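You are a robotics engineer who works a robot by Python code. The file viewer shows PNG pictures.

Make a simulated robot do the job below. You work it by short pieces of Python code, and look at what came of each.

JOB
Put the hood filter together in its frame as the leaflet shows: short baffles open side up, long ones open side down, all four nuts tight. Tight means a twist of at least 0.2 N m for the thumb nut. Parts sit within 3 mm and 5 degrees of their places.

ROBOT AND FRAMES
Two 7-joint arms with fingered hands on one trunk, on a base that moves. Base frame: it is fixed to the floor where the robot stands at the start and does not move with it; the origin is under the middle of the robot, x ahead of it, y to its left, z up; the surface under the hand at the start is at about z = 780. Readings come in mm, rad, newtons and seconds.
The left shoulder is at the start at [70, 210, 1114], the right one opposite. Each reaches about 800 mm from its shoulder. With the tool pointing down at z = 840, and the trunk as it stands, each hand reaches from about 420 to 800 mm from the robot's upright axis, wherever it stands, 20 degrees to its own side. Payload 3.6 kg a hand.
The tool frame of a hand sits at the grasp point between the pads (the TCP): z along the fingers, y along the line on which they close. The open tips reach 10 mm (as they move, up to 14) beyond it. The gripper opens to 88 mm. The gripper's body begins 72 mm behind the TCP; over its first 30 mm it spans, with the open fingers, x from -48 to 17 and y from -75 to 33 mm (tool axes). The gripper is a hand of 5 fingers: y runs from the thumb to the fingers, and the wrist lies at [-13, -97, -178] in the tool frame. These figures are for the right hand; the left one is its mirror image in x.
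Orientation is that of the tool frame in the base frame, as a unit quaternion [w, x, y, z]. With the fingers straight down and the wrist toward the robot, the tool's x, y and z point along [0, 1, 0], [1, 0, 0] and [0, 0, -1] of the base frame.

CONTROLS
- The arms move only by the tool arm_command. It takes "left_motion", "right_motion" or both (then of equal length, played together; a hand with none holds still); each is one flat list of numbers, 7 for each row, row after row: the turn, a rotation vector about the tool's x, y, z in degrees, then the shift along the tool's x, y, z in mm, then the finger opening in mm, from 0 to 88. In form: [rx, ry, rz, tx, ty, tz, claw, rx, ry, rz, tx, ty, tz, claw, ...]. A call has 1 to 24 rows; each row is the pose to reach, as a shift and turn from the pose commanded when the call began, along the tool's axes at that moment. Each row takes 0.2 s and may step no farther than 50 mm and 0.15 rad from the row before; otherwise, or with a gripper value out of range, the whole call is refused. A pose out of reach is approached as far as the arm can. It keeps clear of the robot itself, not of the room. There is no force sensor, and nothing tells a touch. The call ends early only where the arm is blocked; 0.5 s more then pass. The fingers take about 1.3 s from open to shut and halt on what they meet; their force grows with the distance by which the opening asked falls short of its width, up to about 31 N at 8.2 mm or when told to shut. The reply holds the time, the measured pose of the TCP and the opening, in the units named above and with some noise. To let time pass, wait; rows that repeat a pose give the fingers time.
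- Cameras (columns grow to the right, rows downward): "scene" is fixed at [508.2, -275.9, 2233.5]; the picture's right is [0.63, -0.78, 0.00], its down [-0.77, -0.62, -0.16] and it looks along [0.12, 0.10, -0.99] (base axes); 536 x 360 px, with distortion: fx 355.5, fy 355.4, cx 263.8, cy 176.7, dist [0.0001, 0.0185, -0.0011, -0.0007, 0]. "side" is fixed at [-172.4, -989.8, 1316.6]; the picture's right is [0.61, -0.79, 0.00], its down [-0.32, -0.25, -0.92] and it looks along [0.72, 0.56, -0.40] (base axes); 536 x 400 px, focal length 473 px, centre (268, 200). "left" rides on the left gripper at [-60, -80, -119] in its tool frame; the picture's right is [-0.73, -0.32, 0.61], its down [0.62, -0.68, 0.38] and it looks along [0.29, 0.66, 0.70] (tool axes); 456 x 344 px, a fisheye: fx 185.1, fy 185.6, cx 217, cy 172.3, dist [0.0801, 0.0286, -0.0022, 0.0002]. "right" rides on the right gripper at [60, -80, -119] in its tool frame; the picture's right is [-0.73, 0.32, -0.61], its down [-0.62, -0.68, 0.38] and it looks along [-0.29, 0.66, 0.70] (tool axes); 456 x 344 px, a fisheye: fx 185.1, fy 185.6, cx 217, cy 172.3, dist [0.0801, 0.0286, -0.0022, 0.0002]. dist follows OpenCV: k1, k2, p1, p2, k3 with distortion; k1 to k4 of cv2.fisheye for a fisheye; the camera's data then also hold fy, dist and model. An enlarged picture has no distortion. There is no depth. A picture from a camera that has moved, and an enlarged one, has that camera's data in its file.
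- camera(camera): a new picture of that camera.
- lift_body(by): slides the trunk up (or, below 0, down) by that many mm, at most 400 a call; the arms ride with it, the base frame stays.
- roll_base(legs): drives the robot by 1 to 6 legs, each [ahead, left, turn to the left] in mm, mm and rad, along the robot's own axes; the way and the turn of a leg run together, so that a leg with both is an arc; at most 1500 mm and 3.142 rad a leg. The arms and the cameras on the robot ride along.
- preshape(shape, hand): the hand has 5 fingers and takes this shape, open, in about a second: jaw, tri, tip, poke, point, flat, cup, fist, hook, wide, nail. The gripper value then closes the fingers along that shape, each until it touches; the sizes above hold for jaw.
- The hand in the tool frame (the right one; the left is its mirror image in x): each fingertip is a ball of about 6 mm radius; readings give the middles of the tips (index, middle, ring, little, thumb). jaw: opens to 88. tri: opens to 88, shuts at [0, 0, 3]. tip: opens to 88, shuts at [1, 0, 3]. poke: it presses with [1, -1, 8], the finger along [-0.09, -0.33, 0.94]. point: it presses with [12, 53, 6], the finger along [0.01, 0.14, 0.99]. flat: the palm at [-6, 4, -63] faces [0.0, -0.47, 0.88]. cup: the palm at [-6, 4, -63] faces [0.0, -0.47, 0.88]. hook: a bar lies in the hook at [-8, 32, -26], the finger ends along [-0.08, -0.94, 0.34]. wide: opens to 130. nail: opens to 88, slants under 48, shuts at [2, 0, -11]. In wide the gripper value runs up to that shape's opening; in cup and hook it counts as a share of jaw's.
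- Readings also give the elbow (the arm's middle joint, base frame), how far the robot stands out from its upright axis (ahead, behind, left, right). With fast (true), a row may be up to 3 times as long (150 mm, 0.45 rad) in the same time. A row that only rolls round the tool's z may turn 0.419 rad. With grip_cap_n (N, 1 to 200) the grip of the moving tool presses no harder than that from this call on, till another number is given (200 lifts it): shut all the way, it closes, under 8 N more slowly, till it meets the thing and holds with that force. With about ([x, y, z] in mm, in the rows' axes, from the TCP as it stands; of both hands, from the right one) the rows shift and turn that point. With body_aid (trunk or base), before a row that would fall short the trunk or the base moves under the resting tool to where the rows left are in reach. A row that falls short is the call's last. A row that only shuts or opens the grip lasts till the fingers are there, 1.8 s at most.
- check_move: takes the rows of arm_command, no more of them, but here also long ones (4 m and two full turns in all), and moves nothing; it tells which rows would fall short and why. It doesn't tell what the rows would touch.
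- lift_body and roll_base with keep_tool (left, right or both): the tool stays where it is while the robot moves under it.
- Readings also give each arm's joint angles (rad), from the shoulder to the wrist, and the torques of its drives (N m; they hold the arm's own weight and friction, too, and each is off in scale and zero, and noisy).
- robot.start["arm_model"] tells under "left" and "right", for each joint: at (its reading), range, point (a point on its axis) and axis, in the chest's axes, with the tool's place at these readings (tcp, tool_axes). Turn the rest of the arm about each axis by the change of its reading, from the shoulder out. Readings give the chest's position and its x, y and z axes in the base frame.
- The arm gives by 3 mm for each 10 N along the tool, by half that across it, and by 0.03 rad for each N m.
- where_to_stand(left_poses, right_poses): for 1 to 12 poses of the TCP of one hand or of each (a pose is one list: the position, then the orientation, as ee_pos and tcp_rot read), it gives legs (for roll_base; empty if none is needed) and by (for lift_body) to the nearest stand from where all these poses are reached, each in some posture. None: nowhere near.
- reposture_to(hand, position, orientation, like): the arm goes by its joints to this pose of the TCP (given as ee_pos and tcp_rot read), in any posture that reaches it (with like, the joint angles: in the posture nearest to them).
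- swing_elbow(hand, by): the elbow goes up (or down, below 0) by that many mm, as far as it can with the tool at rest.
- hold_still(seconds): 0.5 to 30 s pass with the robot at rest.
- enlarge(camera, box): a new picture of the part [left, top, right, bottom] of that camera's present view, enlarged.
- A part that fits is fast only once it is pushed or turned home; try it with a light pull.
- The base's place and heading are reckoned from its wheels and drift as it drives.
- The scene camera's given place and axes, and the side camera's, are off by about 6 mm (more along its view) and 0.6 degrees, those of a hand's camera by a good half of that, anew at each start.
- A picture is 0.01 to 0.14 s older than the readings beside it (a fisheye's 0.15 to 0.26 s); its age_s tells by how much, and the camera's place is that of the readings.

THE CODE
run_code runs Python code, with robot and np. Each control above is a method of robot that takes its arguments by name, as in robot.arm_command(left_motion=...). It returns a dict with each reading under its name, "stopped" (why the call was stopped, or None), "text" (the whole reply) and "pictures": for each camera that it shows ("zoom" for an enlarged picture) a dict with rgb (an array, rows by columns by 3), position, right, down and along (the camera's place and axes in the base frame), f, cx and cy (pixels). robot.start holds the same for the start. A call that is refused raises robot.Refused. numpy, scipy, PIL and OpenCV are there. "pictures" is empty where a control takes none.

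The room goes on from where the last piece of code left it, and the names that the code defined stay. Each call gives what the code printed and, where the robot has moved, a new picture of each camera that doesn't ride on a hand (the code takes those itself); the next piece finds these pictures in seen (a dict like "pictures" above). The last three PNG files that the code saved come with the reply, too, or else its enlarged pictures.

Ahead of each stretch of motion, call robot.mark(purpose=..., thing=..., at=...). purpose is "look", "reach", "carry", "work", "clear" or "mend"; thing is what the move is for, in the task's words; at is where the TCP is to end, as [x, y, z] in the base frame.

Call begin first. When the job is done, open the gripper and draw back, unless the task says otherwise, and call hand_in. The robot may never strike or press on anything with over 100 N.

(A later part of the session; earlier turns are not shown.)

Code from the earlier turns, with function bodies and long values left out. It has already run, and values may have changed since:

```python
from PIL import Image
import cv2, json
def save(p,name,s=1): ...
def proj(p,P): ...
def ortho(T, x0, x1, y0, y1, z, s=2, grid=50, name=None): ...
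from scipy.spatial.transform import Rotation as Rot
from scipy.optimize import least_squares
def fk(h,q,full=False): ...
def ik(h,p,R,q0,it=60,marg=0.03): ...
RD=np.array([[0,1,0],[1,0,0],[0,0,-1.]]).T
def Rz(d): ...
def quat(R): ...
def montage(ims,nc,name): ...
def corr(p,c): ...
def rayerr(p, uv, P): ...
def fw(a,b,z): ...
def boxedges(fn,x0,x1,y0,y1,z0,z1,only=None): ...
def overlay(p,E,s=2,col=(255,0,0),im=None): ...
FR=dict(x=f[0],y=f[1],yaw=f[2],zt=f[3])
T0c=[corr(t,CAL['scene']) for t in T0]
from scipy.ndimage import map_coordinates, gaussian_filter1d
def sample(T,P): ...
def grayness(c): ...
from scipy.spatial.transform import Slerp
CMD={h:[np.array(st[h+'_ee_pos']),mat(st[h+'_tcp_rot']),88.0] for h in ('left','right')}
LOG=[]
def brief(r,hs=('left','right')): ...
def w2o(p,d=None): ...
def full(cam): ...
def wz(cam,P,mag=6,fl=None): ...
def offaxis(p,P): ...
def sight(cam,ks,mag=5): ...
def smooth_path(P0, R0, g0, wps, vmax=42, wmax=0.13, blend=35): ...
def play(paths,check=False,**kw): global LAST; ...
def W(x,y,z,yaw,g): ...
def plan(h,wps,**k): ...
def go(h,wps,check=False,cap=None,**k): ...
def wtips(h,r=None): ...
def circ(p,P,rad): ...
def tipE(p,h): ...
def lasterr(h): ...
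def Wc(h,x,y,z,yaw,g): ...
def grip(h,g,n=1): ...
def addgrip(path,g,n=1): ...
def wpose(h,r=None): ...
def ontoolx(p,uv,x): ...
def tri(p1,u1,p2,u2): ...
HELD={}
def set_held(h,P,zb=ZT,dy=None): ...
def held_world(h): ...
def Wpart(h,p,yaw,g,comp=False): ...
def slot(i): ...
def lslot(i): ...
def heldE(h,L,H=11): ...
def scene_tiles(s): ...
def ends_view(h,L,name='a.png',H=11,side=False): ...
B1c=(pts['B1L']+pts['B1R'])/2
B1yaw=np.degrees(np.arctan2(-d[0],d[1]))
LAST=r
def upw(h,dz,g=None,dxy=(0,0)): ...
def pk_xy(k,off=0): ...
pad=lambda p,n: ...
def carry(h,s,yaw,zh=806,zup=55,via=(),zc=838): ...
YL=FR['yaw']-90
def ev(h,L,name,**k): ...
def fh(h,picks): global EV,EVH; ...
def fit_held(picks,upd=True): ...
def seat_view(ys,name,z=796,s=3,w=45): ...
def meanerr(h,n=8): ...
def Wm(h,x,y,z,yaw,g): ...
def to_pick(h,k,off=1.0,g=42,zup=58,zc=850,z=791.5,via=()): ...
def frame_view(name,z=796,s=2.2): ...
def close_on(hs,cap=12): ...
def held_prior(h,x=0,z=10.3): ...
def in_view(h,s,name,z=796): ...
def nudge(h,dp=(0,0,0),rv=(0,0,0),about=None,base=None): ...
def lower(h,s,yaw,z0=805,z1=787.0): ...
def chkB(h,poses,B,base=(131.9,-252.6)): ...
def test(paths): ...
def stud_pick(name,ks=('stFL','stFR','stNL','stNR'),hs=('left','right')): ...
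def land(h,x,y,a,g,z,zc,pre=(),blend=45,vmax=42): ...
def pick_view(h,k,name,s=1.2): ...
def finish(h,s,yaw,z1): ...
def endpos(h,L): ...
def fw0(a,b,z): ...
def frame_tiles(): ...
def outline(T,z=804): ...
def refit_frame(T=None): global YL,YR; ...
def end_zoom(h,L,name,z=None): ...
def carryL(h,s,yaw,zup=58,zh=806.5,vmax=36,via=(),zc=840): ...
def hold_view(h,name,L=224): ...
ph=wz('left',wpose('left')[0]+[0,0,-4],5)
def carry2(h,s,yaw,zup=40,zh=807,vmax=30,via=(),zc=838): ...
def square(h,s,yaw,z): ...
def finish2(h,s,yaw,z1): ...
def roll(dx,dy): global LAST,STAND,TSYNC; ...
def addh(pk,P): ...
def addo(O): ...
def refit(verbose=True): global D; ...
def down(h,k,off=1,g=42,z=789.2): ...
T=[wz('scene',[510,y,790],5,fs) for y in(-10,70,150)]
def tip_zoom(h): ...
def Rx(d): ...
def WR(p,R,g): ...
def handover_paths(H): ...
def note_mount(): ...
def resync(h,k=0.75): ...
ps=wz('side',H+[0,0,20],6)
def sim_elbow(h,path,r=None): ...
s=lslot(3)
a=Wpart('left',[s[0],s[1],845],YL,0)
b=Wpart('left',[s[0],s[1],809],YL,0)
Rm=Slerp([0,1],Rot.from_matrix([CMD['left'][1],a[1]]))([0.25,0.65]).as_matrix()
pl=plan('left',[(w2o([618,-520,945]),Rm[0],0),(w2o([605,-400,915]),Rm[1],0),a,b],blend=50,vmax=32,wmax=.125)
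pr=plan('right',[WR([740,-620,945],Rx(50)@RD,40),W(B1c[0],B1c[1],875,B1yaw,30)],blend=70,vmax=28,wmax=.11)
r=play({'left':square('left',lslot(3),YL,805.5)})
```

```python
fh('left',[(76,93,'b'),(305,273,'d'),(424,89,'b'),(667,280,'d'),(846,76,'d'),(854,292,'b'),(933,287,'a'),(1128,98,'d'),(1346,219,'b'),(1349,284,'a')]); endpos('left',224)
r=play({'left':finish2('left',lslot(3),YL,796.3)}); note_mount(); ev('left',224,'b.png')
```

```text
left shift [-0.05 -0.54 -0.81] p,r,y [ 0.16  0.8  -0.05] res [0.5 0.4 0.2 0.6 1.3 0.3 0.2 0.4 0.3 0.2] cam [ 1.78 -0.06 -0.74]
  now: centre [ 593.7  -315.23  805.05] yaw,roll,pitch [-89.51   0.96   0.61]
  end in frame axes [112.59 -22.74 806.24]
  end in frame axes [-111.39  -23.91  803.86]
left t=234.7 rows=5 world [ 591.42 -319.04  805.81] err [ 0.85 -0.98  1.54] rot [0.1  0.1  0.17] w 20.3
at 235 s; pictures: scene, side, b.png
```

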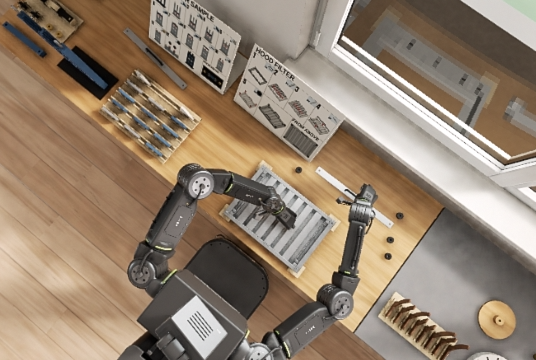

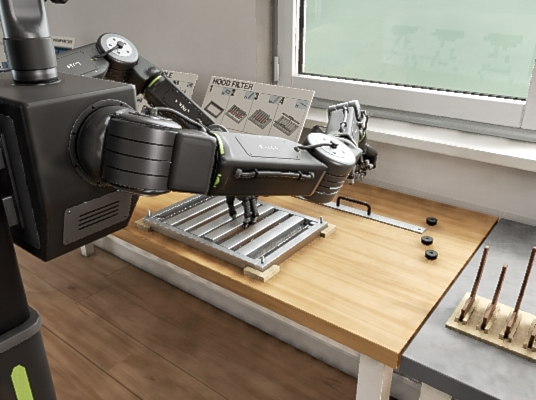

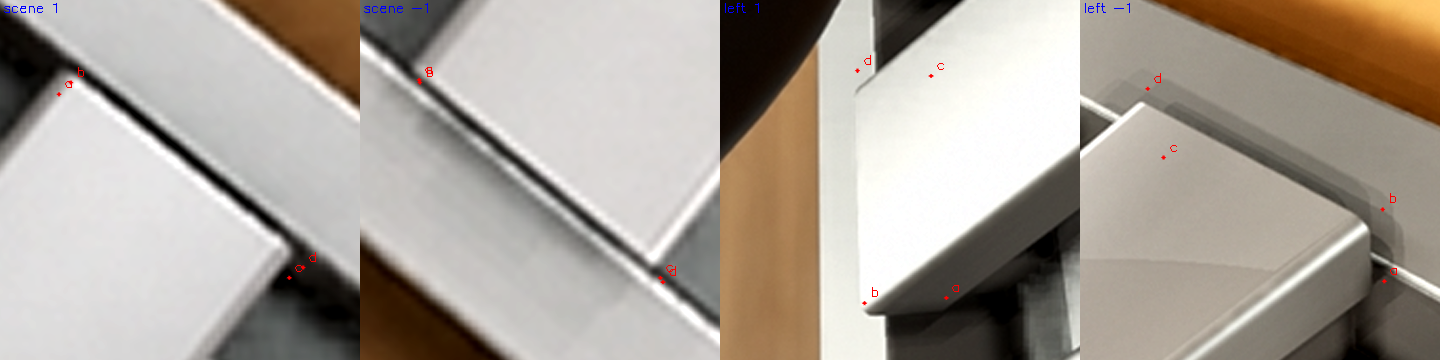

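```python
robot.mark(purpose='clear',thing='long baffle',at=list(lslot(3)[:2])+[850])
r=play({'left':grip('left',34)})
LOG[:]=[l for l in LOG if l[2][2]<2.0]
robot.mark(purpose='reach',thing='bar with handle',at=[B1c[0],B1c[1],814.5])
pl=plan('left',[upw('left',55),W(660,110,950,-6,30)],blend=60)
x,y=B1c[0]+1,B1c[1]; pr=plan('right',[Wm('right',x,y,822,B1yaw,28)],vmax=14)+[Wm('right',x,y,817.5,B1yaw,28),Wm('right',x,y,814.5,B1yaw,28)]
r=play({'left':pl,'right':pr}); brief(r); note_mount(); print(r['right_fingertips'])
T=refit_frame(); ortho(T,455,732,-492,-94,804,s=2.2,grid=0,name='a.png')
ps=wz('side',fw(30,-40,800),2.6); save(ps,'b.png',2)
def barE(c,R):
    f=lambda a,b,z:c+R@np.array([a,b,z]); E=boxedges(f,-14,14,-188,188,-4,0,'top')
    E+=[(f(0,-45,0),f(0,-45,27.5)),(f(0,-45,27.5),f(0,45,27.5)),(f(0,45,27.5),f(0,45,0))]
    for e in(1,-1):
        k=[f(3.75*np.cos(t),e*178+3.75*np.sin(t),0) for t in np.linspace(0,2*np.pi,13)]; E+=list(zip(k[:-1],k[1:]))
    return E
ph=wz('right',B1c+[0,0,25],3); Image.fromarray(overlay(ph,barE(B1c,Rz(B1yaw))+tipE(ph,'right'),1.3)).save('c.png')
```

```text
left t=236.3 rows=1 world [ 591.93 -317.74  805.81] err [1.35 0.32 1.54] rot [-0.25 -0.01  0.18] w 34.3
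NOT RUN: left hand would fall short: row 9, 10, 11, 12, 13, 14, 15 (row 9: joint 3, 7 at its end (1 is at the shoulder); short by 23.0 mm and 0.087 rad; another posture of the arm reaches the last pose; with body_aid the robot looks for a place from which the rows are in reach)
left fingertips at the last pose, as now bent (base frame): [[679.0, 105.0, 947.0], [680.0, 119.0, 948.0], [653.0, 136.0, 999.0], 
Traceback (most recent call last):
  File "code109", line 8, in <module>
    r=play({'left':pl,'right':pr}); brief(r); note_mount(); print(r['right_fingertips'])
  File "code21", line 58, in play
    if 'fall short' in t: print('NOT RUN:',t[:400]); raise RuntimeError('short')
                                                     ^^^^^^^^^^^^^^^^^^^^^^^^^^^
RuntimeError: short
at 236 s; pictures: scene, side
```

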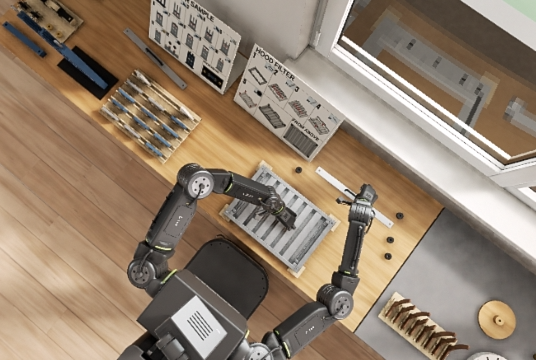

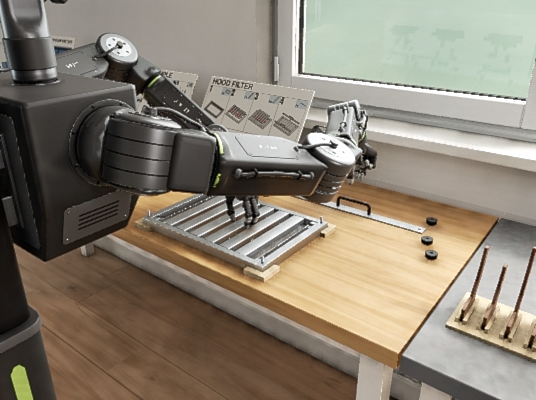

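```python
pl=plan('left',[upw('left',55),W(600,-200,950,-85,30)],blend=60)
r=play({'left':pl,'right':pr}); brief(r); note_mount(); print(r['right_fingertips'])
p,R,g=W(650,100,960,-6,30)
robot.mark(purpose='clear',thing='long baffle',at=[650,100,960])
r=robot.reposture_to(hand='left',position=[float(v) for v in p],orientation=quat(R),like=[1.55,1.2,-1.8,1.8,1.1,-0.9,0.8]); LAST=r; brief(r); print(r['text'][:200])
CMD['left']=[p.copy(),R.copy(),30]; LOG[:]=[l for l in LOG if l[0]!='left']; print(np.array(r['left_ee_pos'])-p)
T=refit_frame(); ortho(T,455,732,-492,-94,804,s=2.2,grid=0,name='a.png')
ps=wz('side',fw(30,-40,800),2.6); save(ps,'b.png',2)
def barE(c,R):
    f=lambda a,b,z:c+R@np.array([a,b,z]); E=boxedges(f,-14,14,-188,188,-4,0,'top')
    E+=[(f(0,-45,0),f(0,-45,27.5)),(f(0,-45,27.5),f(0,45,27.5)),(f(0,45,27.5),f(0,45,0))]
    for e in(1,-1):
        k=[f(3.75*np.cos(t),e*178+3.75*np.sin(t),0) for t in np.linspace(0,2*np.pi,13)]; E+=list(zip(k[:-1],k[1:]))
    return E
ph=wz('right',B1c+[0,0,25],3); Image.fromarray(overlay(ph,barE(B1c,Rz(B1yaw))+tipE(ph,'right'),1.3)).save('c.png')
```

```text
left t=238.5 rows=8 world [ 601.   -198.39  952.11] err [0.99 1.62 2.11] rot [-0.23  0.1  -0.05] w 30.9
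right t=238.5 rows=8 world [ 853.52 -477.33  814.41] err [0.66 0.92 0.33] rot [-0.    0.2  -0.22] w 28.3
t 238.5 stopped None base [125.2, -282.5, 0.008] chest [131.9, -282.7, 1111.9]
  left [599.7, -194.6, 951.7] ypr [-84.73  -0.22  -0.13] w 30.9 q [2.169, 0.67, -2.304, 1.857, -0.637, 0.653, 2.229] elb [417.1, 102.6, 1240.1]
  right [853.8, -472.1, 814.0] ypr [0.81 0.24 0.08] w 28.3 q [1.18, 0.377, -1.11, 0.859, 0.817, -0.967, 0.483] elb [476.3, -578.5, 1011.4]
[[7.6, 19.6, 3.1], [-7.6, 20.2, 2.7], [-21.0, -5.4, -47.1], [-29.8, -6.5, -52.2], [0.2, -20.6, 2.9]]
t 241.8 stopped None base [125.2, -282.5, 0.008] chest [129.9, -281.5, 1111.3]
  left [646.8, 104.6, 959.4] ypr [-5.59 -0.15  0.17] w 30.9 q [1.726, 1.398, -1.66, 1.859, 1.361, -1.019, 0.419] elb [276.5, 226.0, 1122.5]
  right [853.3, -471.6, 813.7] ypr [0.81 0.24 0.08] w 28.3 q [1.178, 0.377, -1.11, 0.859, 0.817, -0.965, 0.483] elb [479.3, -581.1, 1012.3]
t: 241.8
left_ee_pos: [646.8, 104.6, 959.4]
left_tcp_rot: [0.0, 0.741, 0.672, 0.002]
left_gripper_width: 30.9
left_shape: tri
left_fingertips: [[-6.3, 21.4, 2.9], [6.8, 20.7, 2.8], [21.3, -5.6, -46.0]
[-0.2   0.54 -0.19]
frame shift [-0.47  1.01  0.  ] n [11, 9, 7, 7] rms 0.07
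at 242 s; pictures: scene, side, a.png, b.png, c.png
```

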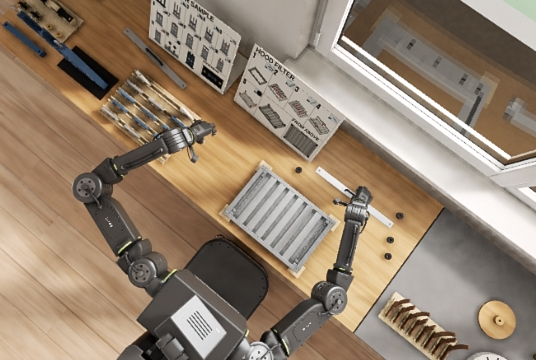

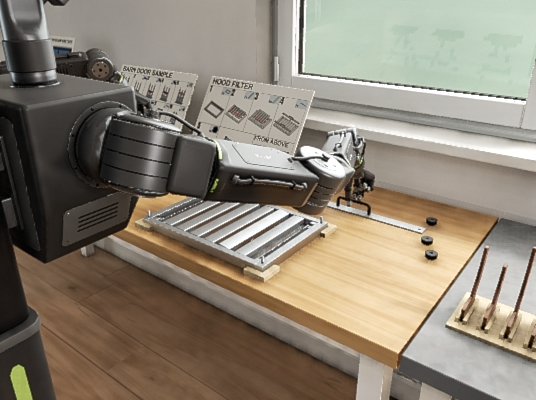

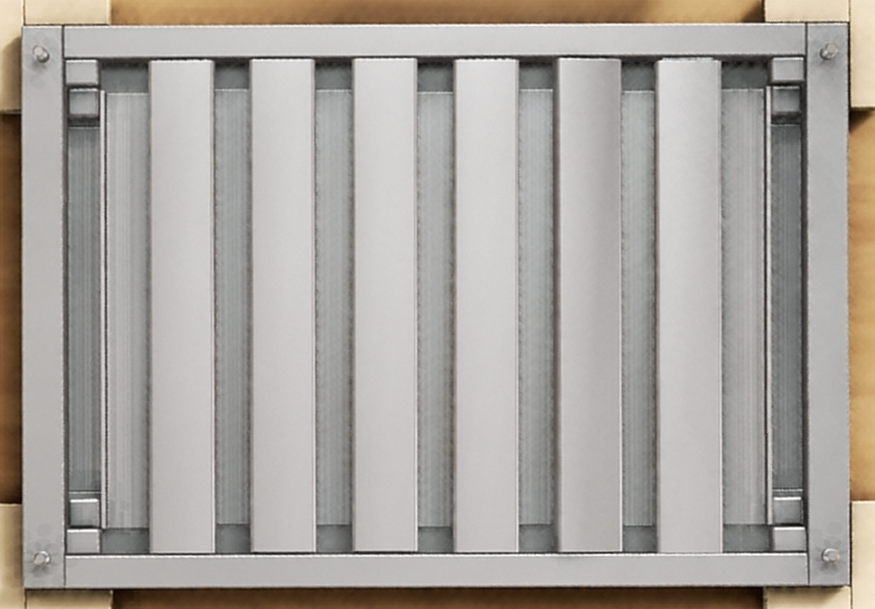

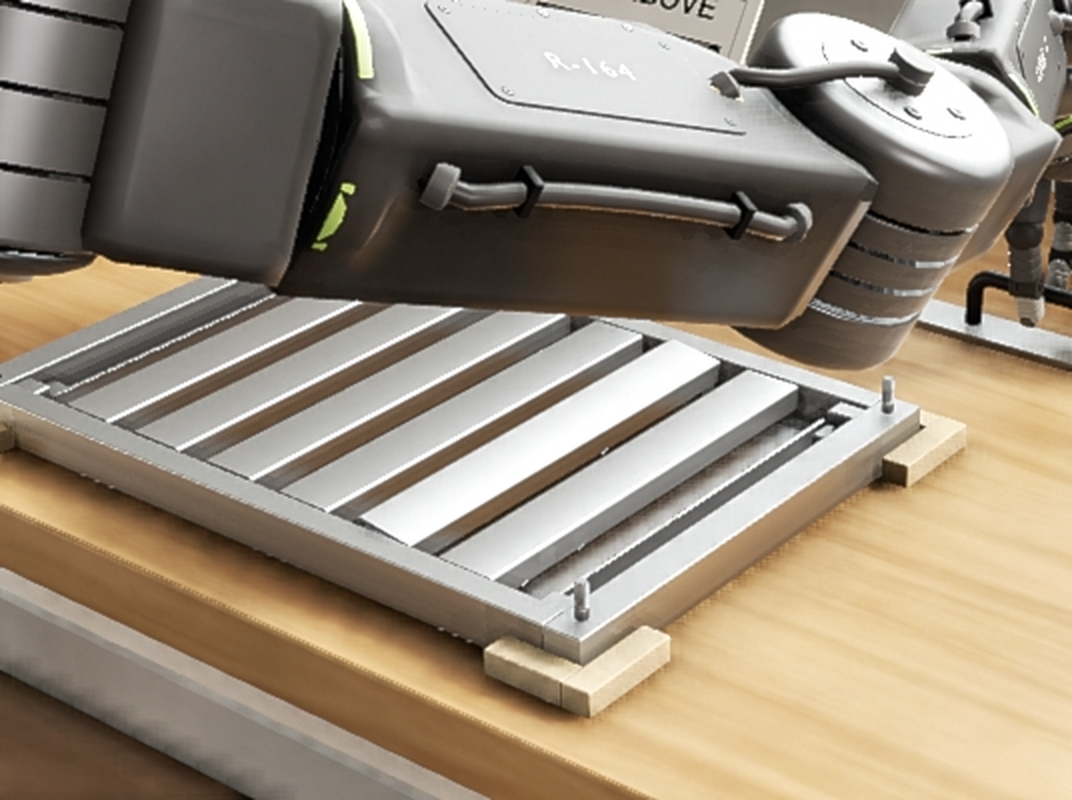

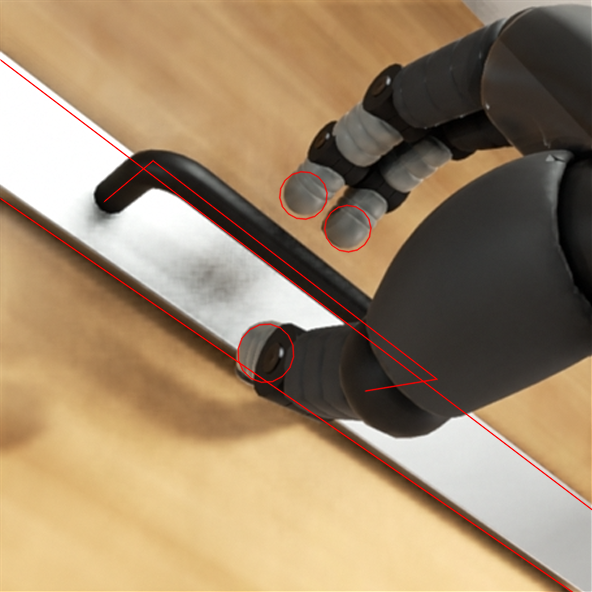

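```python
ims=[]
for dx in(-100,100):
    ps=wz('side',fw(dx,-69,800),6); E=sum([boxedges(fw,-112,112,y-15,y+15,792,804,'top') for y in(-23,-69,-115)],[]); ims.append(overlay(ps,[],1.5)); ims.append(overlay(ps,E,1.5))
montage(ims[::2],2,'a.png'); montage(ims[1::2],2,'b.png')
```

```text
at 242 s; pictures: a.png, b.png
```

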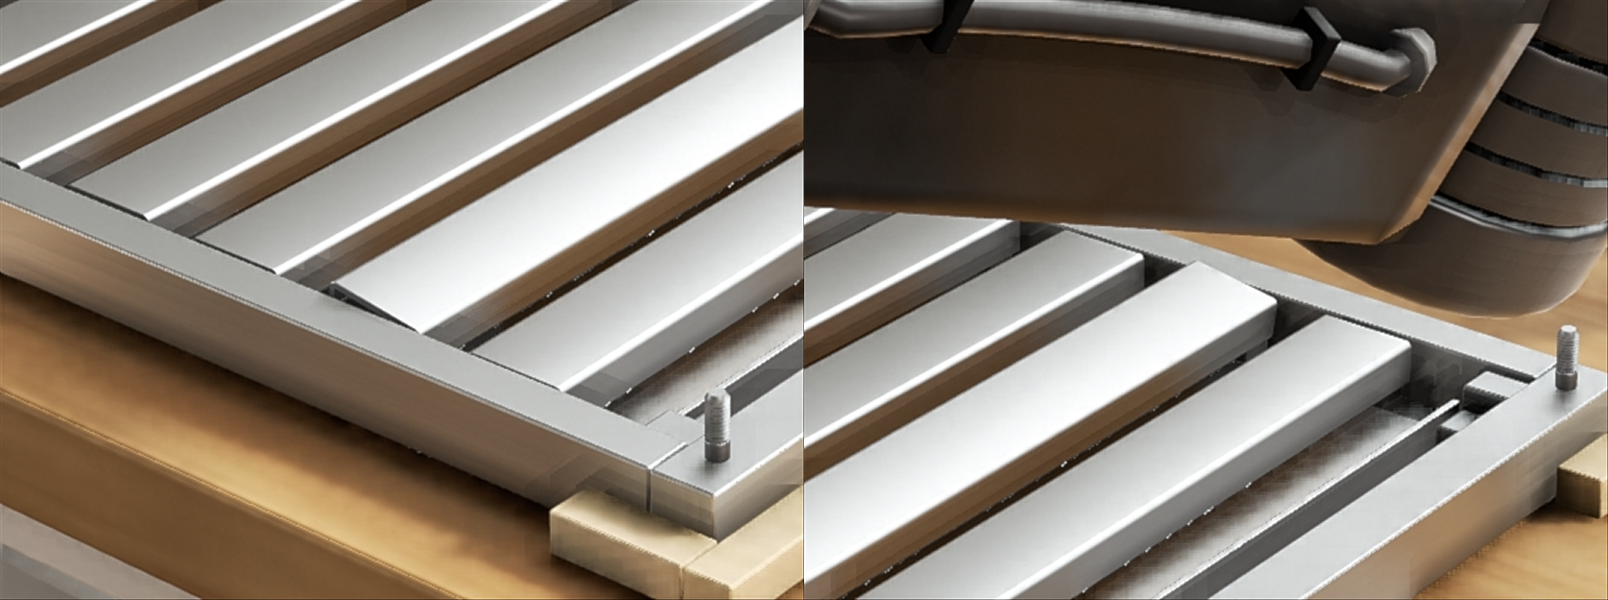

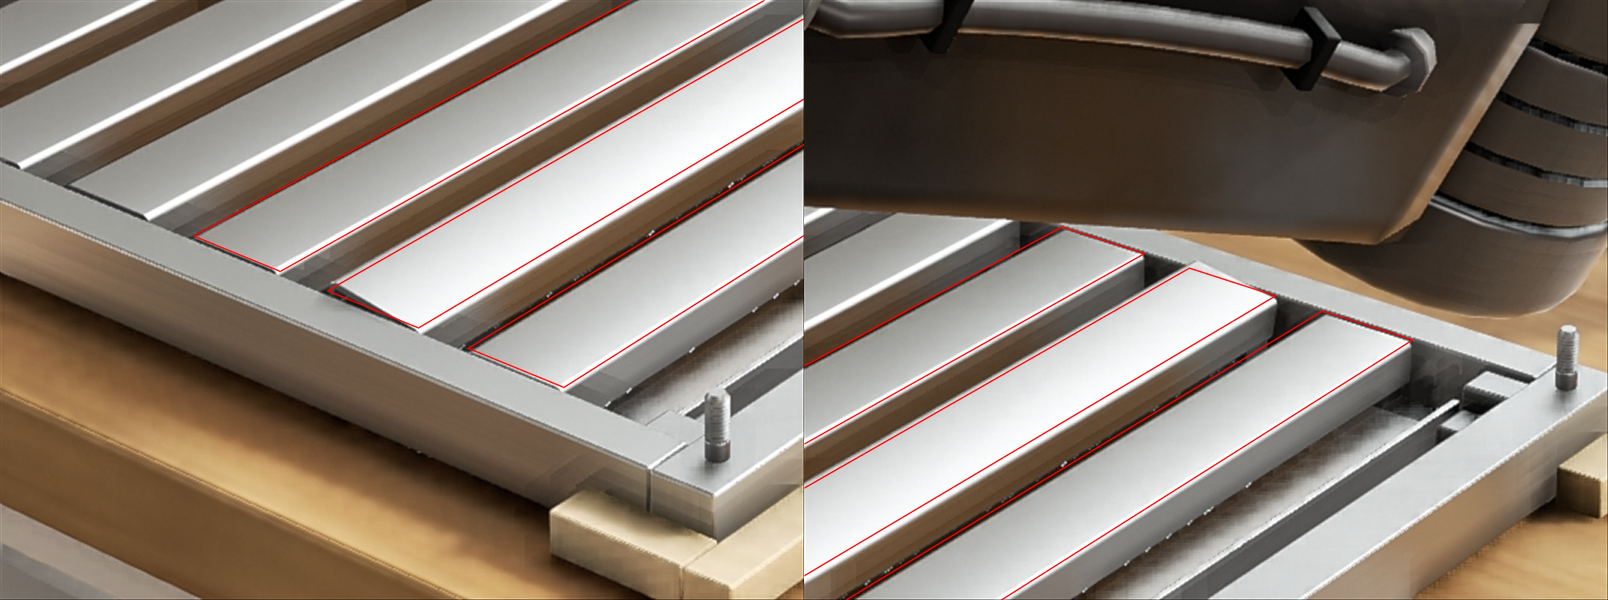

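```python
fl=full('left'); print([offaxis(fl,fw(dx,-69,800)) for dx in(100,0,-100)])
ims=[cv2.resize(wz('left',fw(dx,-55,797),6,fl)['rgb'],(700,700),interpolation=cv2.INTER_CUBIC) for dx in(95,-60)]; montage(ims,2,'a.png')
fs=full('scene'); T=[wz('scene',fw(dx,-69,800),6,fs) for dx in(100,-100)]
a=ortho(T,665,725,-440,-280,800,s=8,grid=0); b=ortho(T,462,522,-440,-280,800,s=8,grid=0); Image.fromarray(np.vstack([a,b])).save('b.png')
```

```text
[np.float64(68.56211926525415), np.float64(76.1781748110958), np.float64(84.23539913287614)]
at 242 s; pictures: a.png, b.png
```

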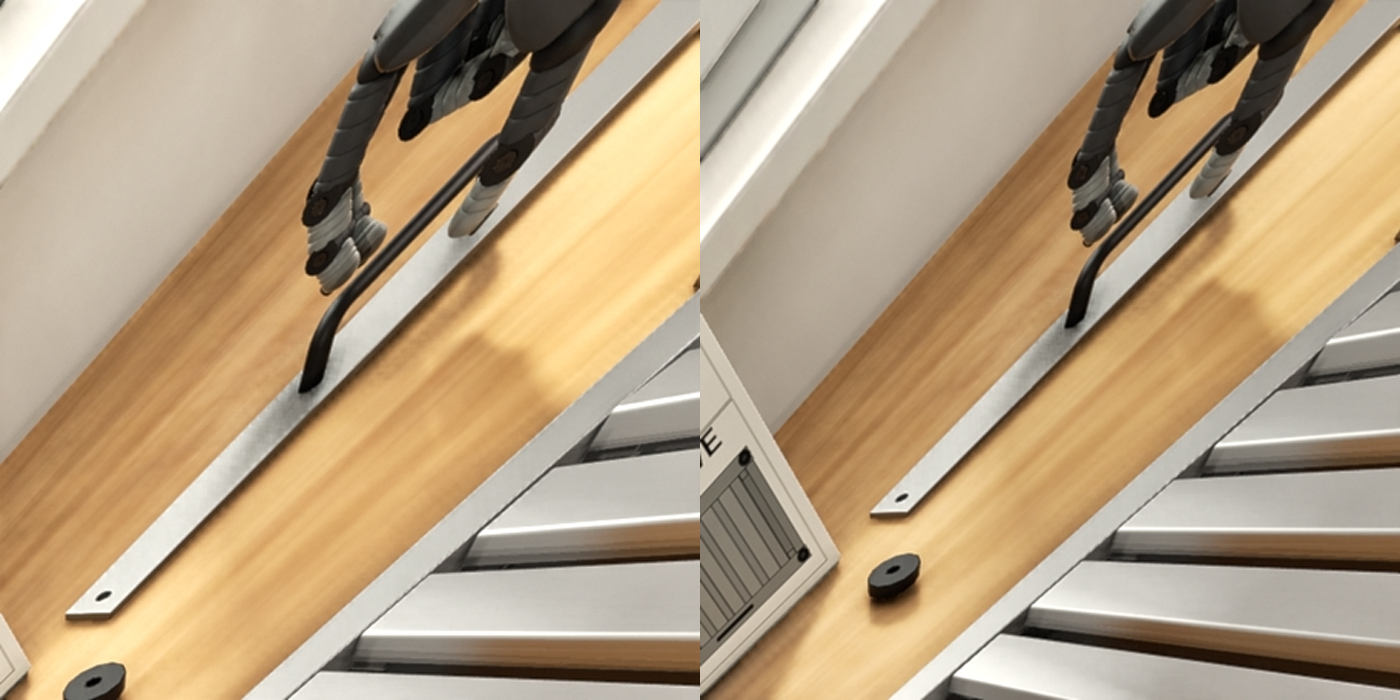

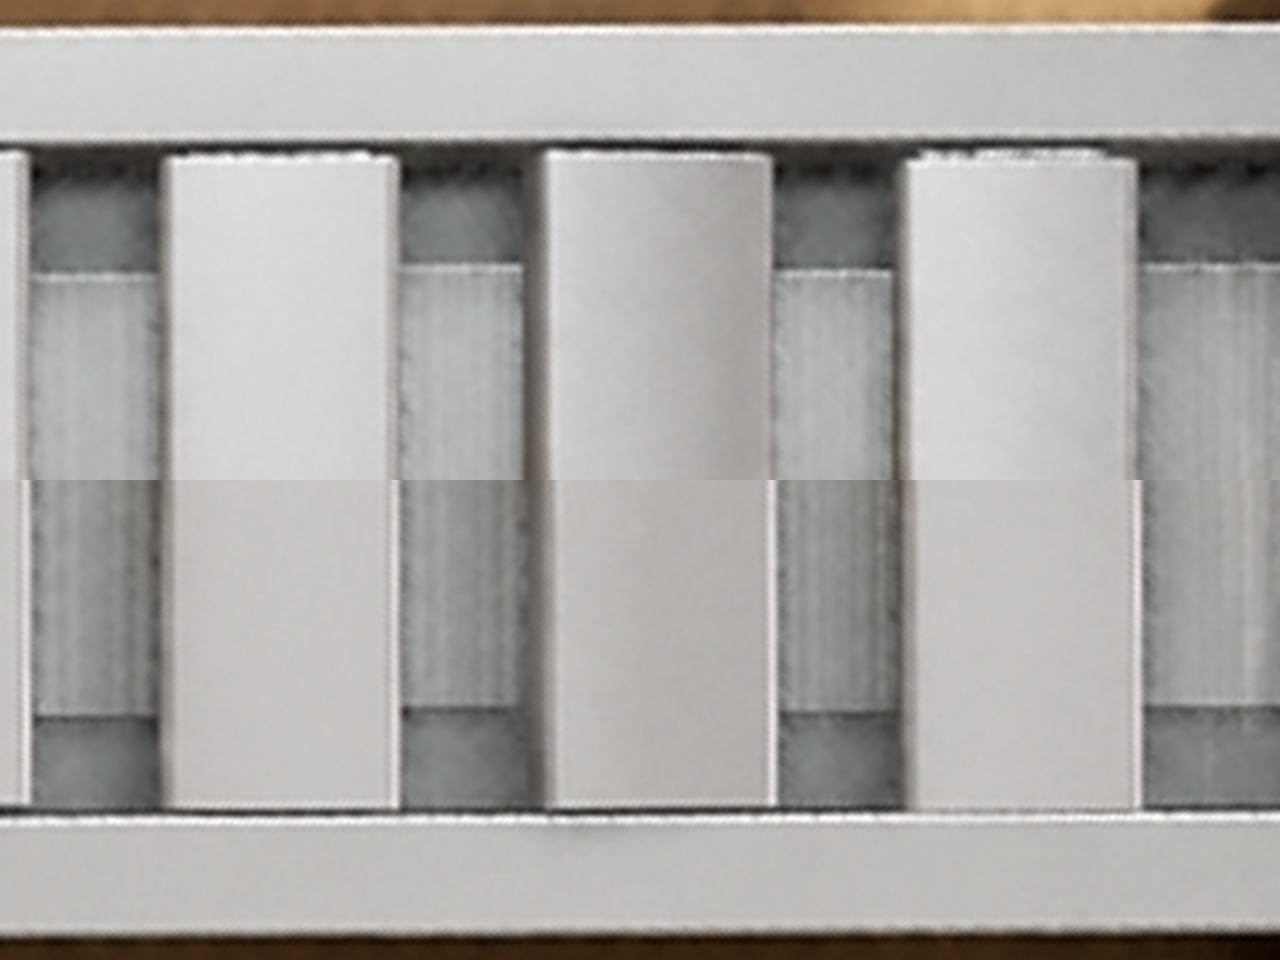

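```python
q=fw(0,-69+16.5,0)
robot.mark(purpose='mend',thing='tilted long baffle',at=[q[0],q[1],810.5])
pl=plan('left',[W(q[0],q[1],860,-75,5),W(q[0],q[1],821,-75,5)],blend=60)+[W(q[0],q[1],816,-75,5),W(q[0],q[1],812.5,-75,5),W(q[0],q[1],810.3,-75,5)]
pr=grip('right',0,len(pl))
r=play({'left':pl,'right':pr},grip_cap_n=31); brief(r); note_mount(); print(r['left_fingertips'],r['right_fingertips'])
ps=wz('side',fw(-50,-69,805),5); save(ps,'a.png',1.8)
ph=wz('right',B1c+[0,0,25],4); Image.fromarray(overlay(ph,barE(B1c,Rz(B1yaw))+tipE(ph,'right'),1.3)).save('c.png')
```

```text
left t=245.5 rows=17 world [ 592.76 -346.74  811.71] err [-0.41 -2.34  1.41] rot [ 0.    0.   -0.04] w 3.1
right t=245.5 rows=17 world [ 852.71 -479.12  812.71] err [-0.14 -0.88 -1.37] rot [-0.    0.2  -0.22] w 0.2
t 245.5 stopped None base [125.2, -282.5, 0.008] chest [131.9, -283.1, 1114.4]
  left [592.3, -343.0, 811.3] ypr [-74.71   0.     0.  ] w 3.1 q [1.391, 0.405, -1.738, 1.714, 1.335, -0.712, 0.049] elb [480.1, 25.0, 1057.7]
  right [853.0, -473.9, 812.3] ypr [0.81 0.24 0.08] w 0.2 q [1.175, 0.379, -1.114, 0.857, 0.819, -0.958, 0.485] elb [475.1, -579.7, 1013.5]
[[-7.0, 7.5, 3.5], [8.5, 8.0, 2.9], [20.9, -5.9, -47.3], [30.0, -7.1, -51.9], [0.3, -8.8, 3.1]] [[7.2, 0.9, 1.5], [-7.7, -5.9, -3.9], [-20.2, -4.3, -55.1], [-31.2, -4.1, -59.1], [0.2, 4.0, -3.0]]
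at 245 s; pictures: scene, side, a.png, c.png
```

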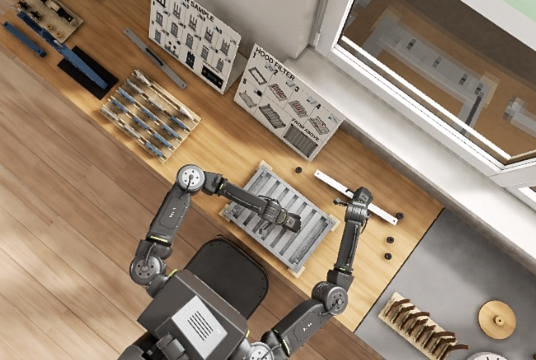

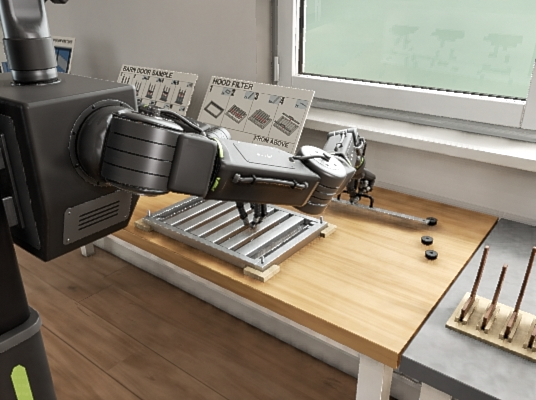

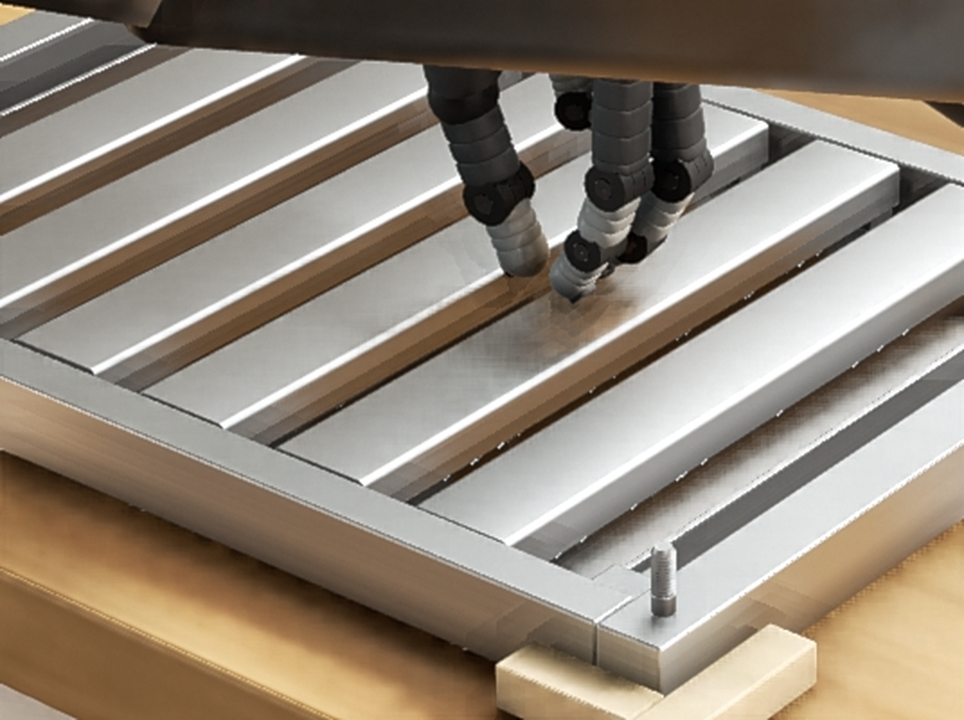

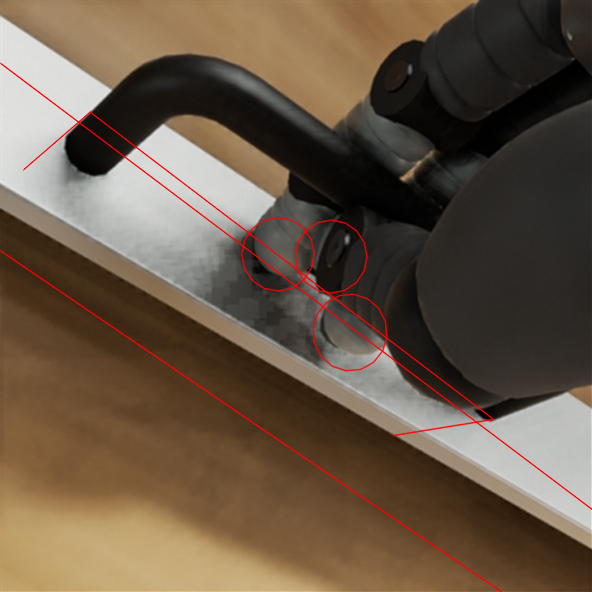

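```python
fs=full('scene'); T=[wz('scene',[870,y,800],5,fs) for y in(-320,-420,-520,-640)]
ortho(T,790,950,-720,-260,800,s=2.6,grid=50,name='a.png')
ps=wz('side',[870,-560,800],4); save(ps,'b.png',2)
ph=wz('right',wpose('right')[0],2); save(ph,'c.png',1.5)
```

```text
at 245 s; pictures: a.png, b.png, c.png
```

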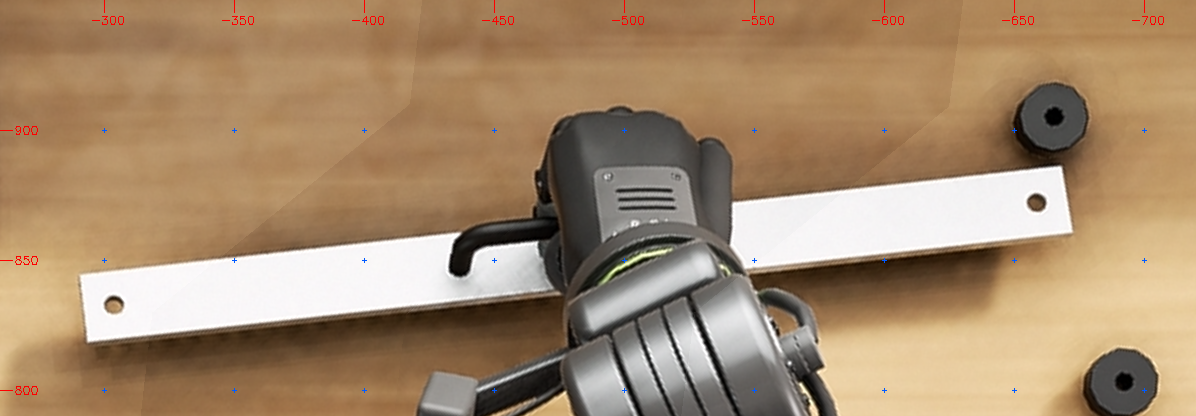

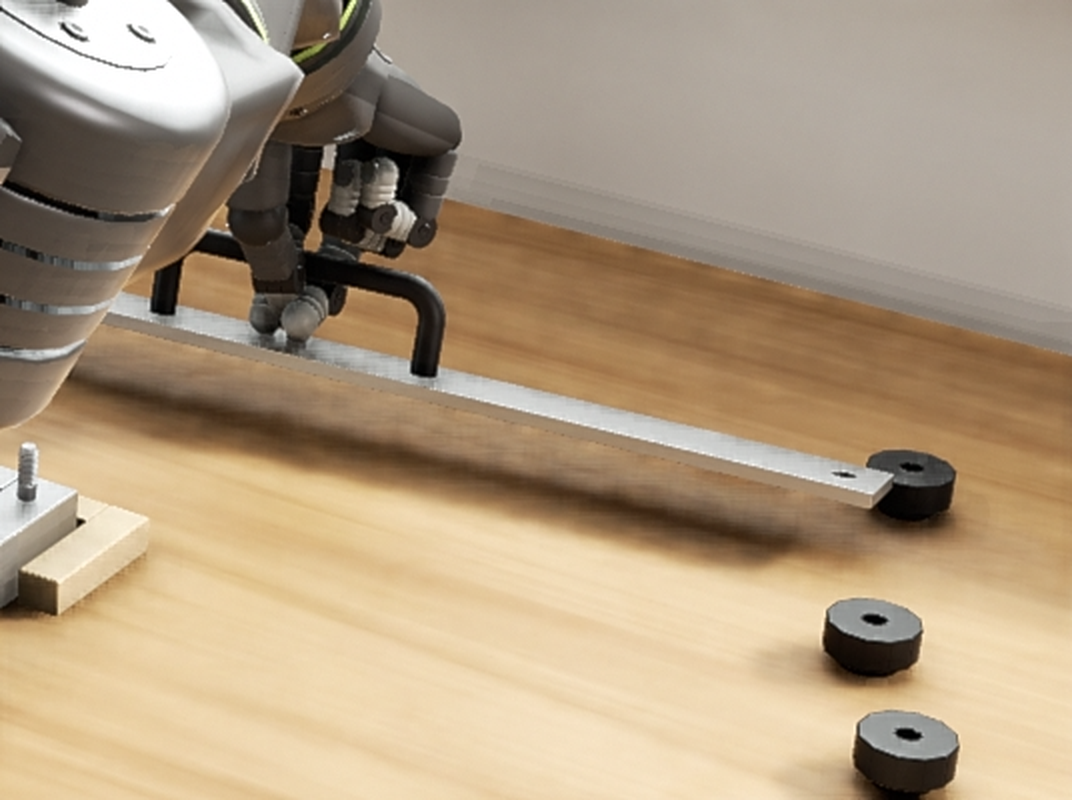

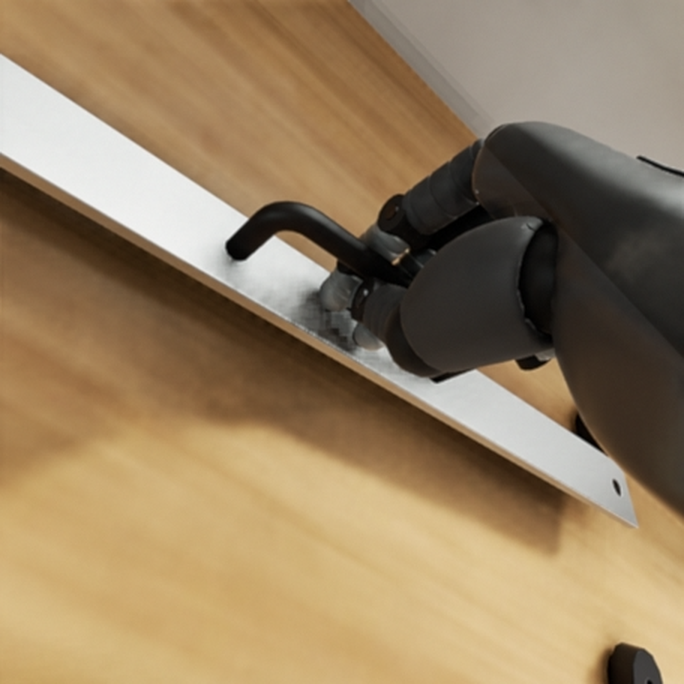

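```python
def bar_view(h,name,cams=None,mag=6):
    c,R=held_world(h); ims=[]; items=[]
    for cam in cams or ('scene',h,'side'):
        fl=full(cam)
        for e in(1,-1):
            P=c+R@[0,e*178,0]
            if cam==h and offaxis(fl,P)>66: continue
            p=wz(cam,P,mag if cam!=h else 5,fl); uv=proj(p,P)
            cor=np.array([c+R@[a,e*178+b,0] for a in(-16,16) for b in(-12,12)]); half=max(np.abs(proj(p,cor)-uv).max()*1.1,20); sc=260/(2*half); u0,v0=uv-half
            im=cv2.warpAffine(p['rgb'],np.array([[sc,0,-u0*sc],[0,sc,-v0*sc]]),(260,260),flags=cv2.INTER_CUBIC)
            cv2.circle(im,(130,130),2,(255,0,0),-1); cv2.putText(im,f'{cam} {e}',(3,12),0,.45,(0,0,255),1); ims.append(im); items.append((p,u0,v0,sc,e))
    montage(ims,len(ims),name); globals()['BV']=(h,items)
def fit_bar(picks,upd=True,zsig=2):
    h,items=BV; c0,R0=held_world(h); ob=[]
    for X,Y,n in picks:
        p,u0,v0,sc,e=items[int(X//260)]; k=np.array([0,e*178,0.]) if n=='h' else np.array([n[0],e*n[1],n[2]],float)
        ob.append((p,np.array([u0+(X%260)/sc,v0+Y/sc]),k))
    def ps(v): return c0+v[:3],Rot.from_rotvec(v[3:6]).as_matrix()@R0
    def er(v):
        c,R=ps(v); return [rayerr(corr(p,v[6:]) if p['cam']==h else p,uv,c+R@k) for p,uv,k in ob]
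    def rs(v): return np.concatenate([e/(.25 if o[0]['cam']=='scene' else .5) for e,o in zip(er(v),ob)]+[v[:3]/np.array([8,8,zsig]),R0.T@v[3:6]/np.array([.06,.08,.1]),v[6:9]/.004,v[9:]/1.3])
    s=least_squares(rs,np.zeros(12),loss='soft_l1'); c,R=ps(s.x)
    print(h,'shift',s.x[:3],'res',np.round([np.linalg.norm(e) for e in er(s.x)],1),'cam',s.x[9:]); print('  centre',c,'yaw,roll,pitch',Rot.from_matrix(R).as_euler('ZYX',degrees=True))
    for e in(1,-1): print('  hole in frame axes',Rz(-FR['yaw'])@(c+R@[0,e*178,0]-[FR['x'],FR['y'],0]))
    if upd: tp,tR=wpose(h); HELD[h]=[tR.T@(c-tp),tR.T@R]
tp,tR=wpose('right'); HELD['right']=[tR.T@(np.array([852,-480.5,802])-tp),tR.T@Rz(6.3)]
bar_view('right','a.png')
```

```text
at 245 s; pictures: a.png
```

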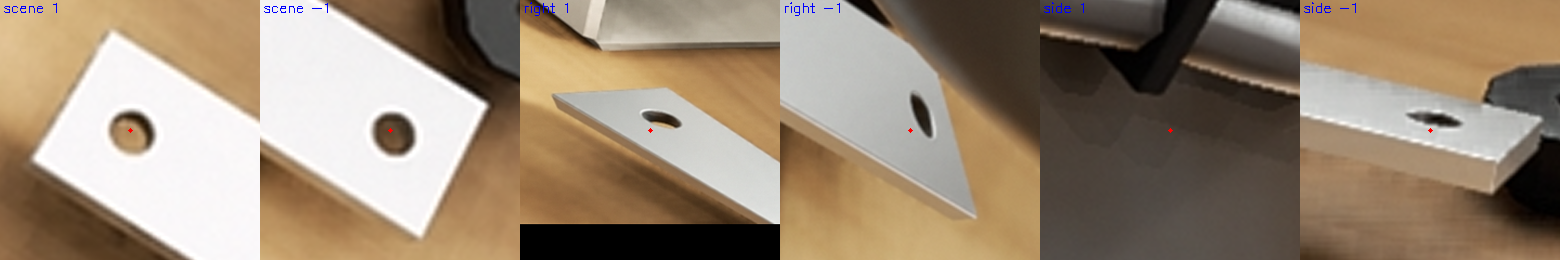

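```python
N_=(-14,188,0);F_=(14,188,0)
fit_bar([(132,133,'h'),(110,31,F_),(33,160,N_),(394,133,'h'),(489,103,F_),(420,238,N_),(661,118,'h'),(552,94,N_),(667,88,F_),(922,115,'h'),(977,216,N_),(1433,119,'h'),(1496,161,N_),(1541,116,F_)],zsig=6)
print(HELD['right'][0],np.degrees(Rot.from_matrix(RD@HELD['right'][1]).as_rotvec()))
```

```text
right shift [-0.38 -0.58  1.44] res [0.  2.  1.7 0.3 1.5 1.2 1.  0.2 0.5 0.3 0.2 0.3 1.7 1.4] cam [-1.03  4.21 -0.47]
  centre [ 851.62 -481.08  803.44] yaw,roll,pitch [ 6.24 11.29 -0.23]
  hole in frame axes [239.06 -12.93 802.73]
  hole in frame axes [ 277.02 -366.9   804.16]
[-1.96 -1.07  9.26] [-0.9  11.03  5.75]
at 245 s; pictures: none, as the robot has not moved
```

```python
ts=np.arange(-20,20,.1); g=grayness(sample(T0c,np.array([[B1c+Rz(B1yaw)@[t,y,0] for t in ts] for y in np.linspace(-160,-80,15)]))).mean(0); d=gaussian_filter1d(g,4,order=1); print('bar edges',ts[d.argmax()],ts[d.argmin()])
BW=(ts[d.argmin()]-ts[d.argmax()])/2-0.15; N_=(-BW,188,0);F_=(BW,188,0)
fit_bar([(132,133,'h'),(110,31,F_),(33,160,N_),(394,133,'h'),(489,103,F_),(420,238,N_),(661,118,'h'),(552,94,N_),(667,88,F_),(922,115,'h'),(977,216,N_),(1433,119,'h'),(1496,161,N_),(1541,116,F_)],zsig=6)
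q=fw(114,0,0); h='right'
robot.mark(purpose='carry',thing='bar with handle',at=[q[0],q[1],818])
pl=plan('left',[upw('left',50),W(650,100,960,-6,30)],blend=60,vmax=44)
pr=plan(h,[upw(h,45,0),Wpart(h,[q[0],q[1],850],FR['yaw'],0),Wpart(h,[q[0],q[1],831],FR['yaw'],0)],blend=40,vmax=20)
print(len(pl),len(pr))
r=play({'left':pl,'right':pr}); brief(r); note_mount(); print(r['right_fingertips']); refit_frame(); bar_view('right','a.png')
```

```text
bar edges -14.39999999999992 14.000000000000483
right shift [-0.01  0.    0.05] res [0.  2.  1.7 0.3 1.6 1.2 0.9 0.1 0.6 0.3 0.2 0.3 1.7 1.4] cam [-1.02  4.14 -0.55]
  centre [ 851.61 -481.07  803.5 ] yaw,roll,pitch [ 6.25 11.71 -0.22]
  hole in frame axes [239.04 -12.93 802.82]
  hole in frame axes [ 277.02 -366.9   804.17]
14 17
left t=250.1 rows=17 world [650.39  99.14 959.51] err [ 0.4  -0.86 -0.49] rot [-0.09 -0.24 -0.08] w 27.3
right t=250.1 rows=17 world [ 706.39 -289.69  841.31] err [-0.05  0.11  1.02] rot [-0.15  0.08  0.13] w 0.2
t 250.1 stopped None base [125.2, -282.5, 0.008] chest [131.3, -281.5, 1114.1]
  left [647.4, 103.2, 959.1] ypr [-5.75 -0.25 -0.07] w 27.3 q [1.677, 1.4, -1.611, 1.861, 1.356, -1.021, 0.419] elb [272.9, 224.6, 1121.4]
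  right [705.6, -285.3, 840.9] ypr [ -5.27 -11.32   1.34] w 0.2 q [1.333, 0.351, -1.655, 1.695, 0.473, -1.386, 1.62] elb [488.2, -571.3, 1043.9]
[[7.7, 0.1, 2.1], [-7.8, -7.3, -2.8], [-20.2, -4.3, -55.1], [-31.2, -4.1, -59.1], [0.4, 4.0, -2.4]]
frame shift [-0.47  0.99  0.  ] n [9, 9, 7, 4] rms 0.09
at 250 s; pictures: scene, side, a.png
```

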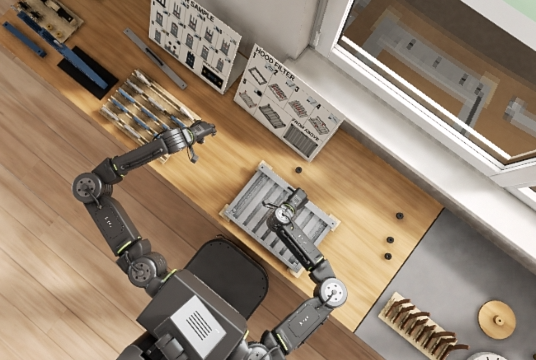

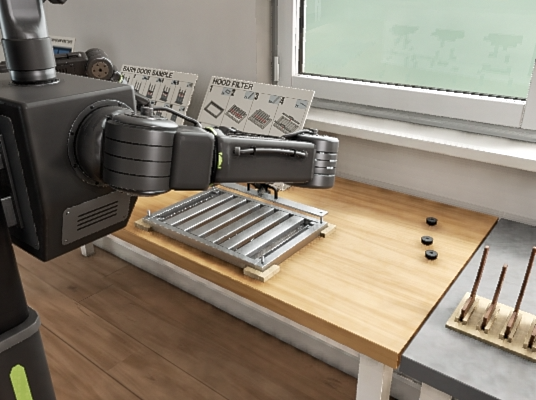

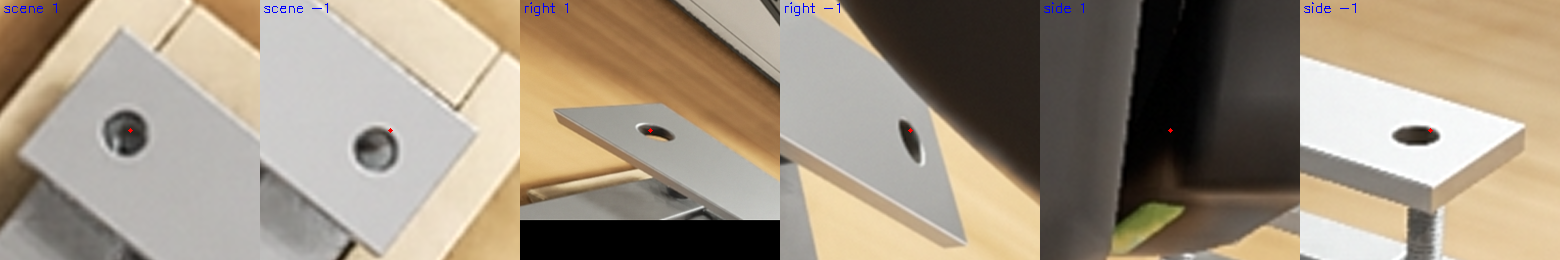

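```python
N_=(-14,189.5,0);F_=(14,189.5,0)
fit_bar([(126,132,'h'),(122,29,F_),(22,154,N_),(376,149,'h'),(479,130,F_),(381,255,N_),(656,132,'h'),(553,110,N_),(663,103,F_),(912,141,'h'),(967,245,N_),(1416,135,'h'),(1432,188,N_),(1525,126,F_)])
q=fw(114,0,0)
r=play({h:square(h,q,FR['yaw'],827)}); note_mount(); bar_view('right','a.png')
```

```text
right shift [-2.51 -0.04  0.73] res [0.2 0.9 0.3 0.  0.4 0.3 0.  0.2 0.1 0.1 0.3 0.3 0.1 0.2] cam [-0.03  0.11 -2.49]
  centre [ 704.47 -291.53  832.75] yaw,roll,pitch [-0.22 -0.68 -0.05]
  hole in frame axes [112.62 178.07 832.59]
  hole in frame axes [ 110.25 -177.92  832.9 ]
right t=251.4 rows=4 world [ 709.49 -289.81  833.91] err [ 0.39  0.05 -0.62] rot [-0.08  0.29 -0.23] w 0.2
at 251 s; pictures: scene, side, a.png
```

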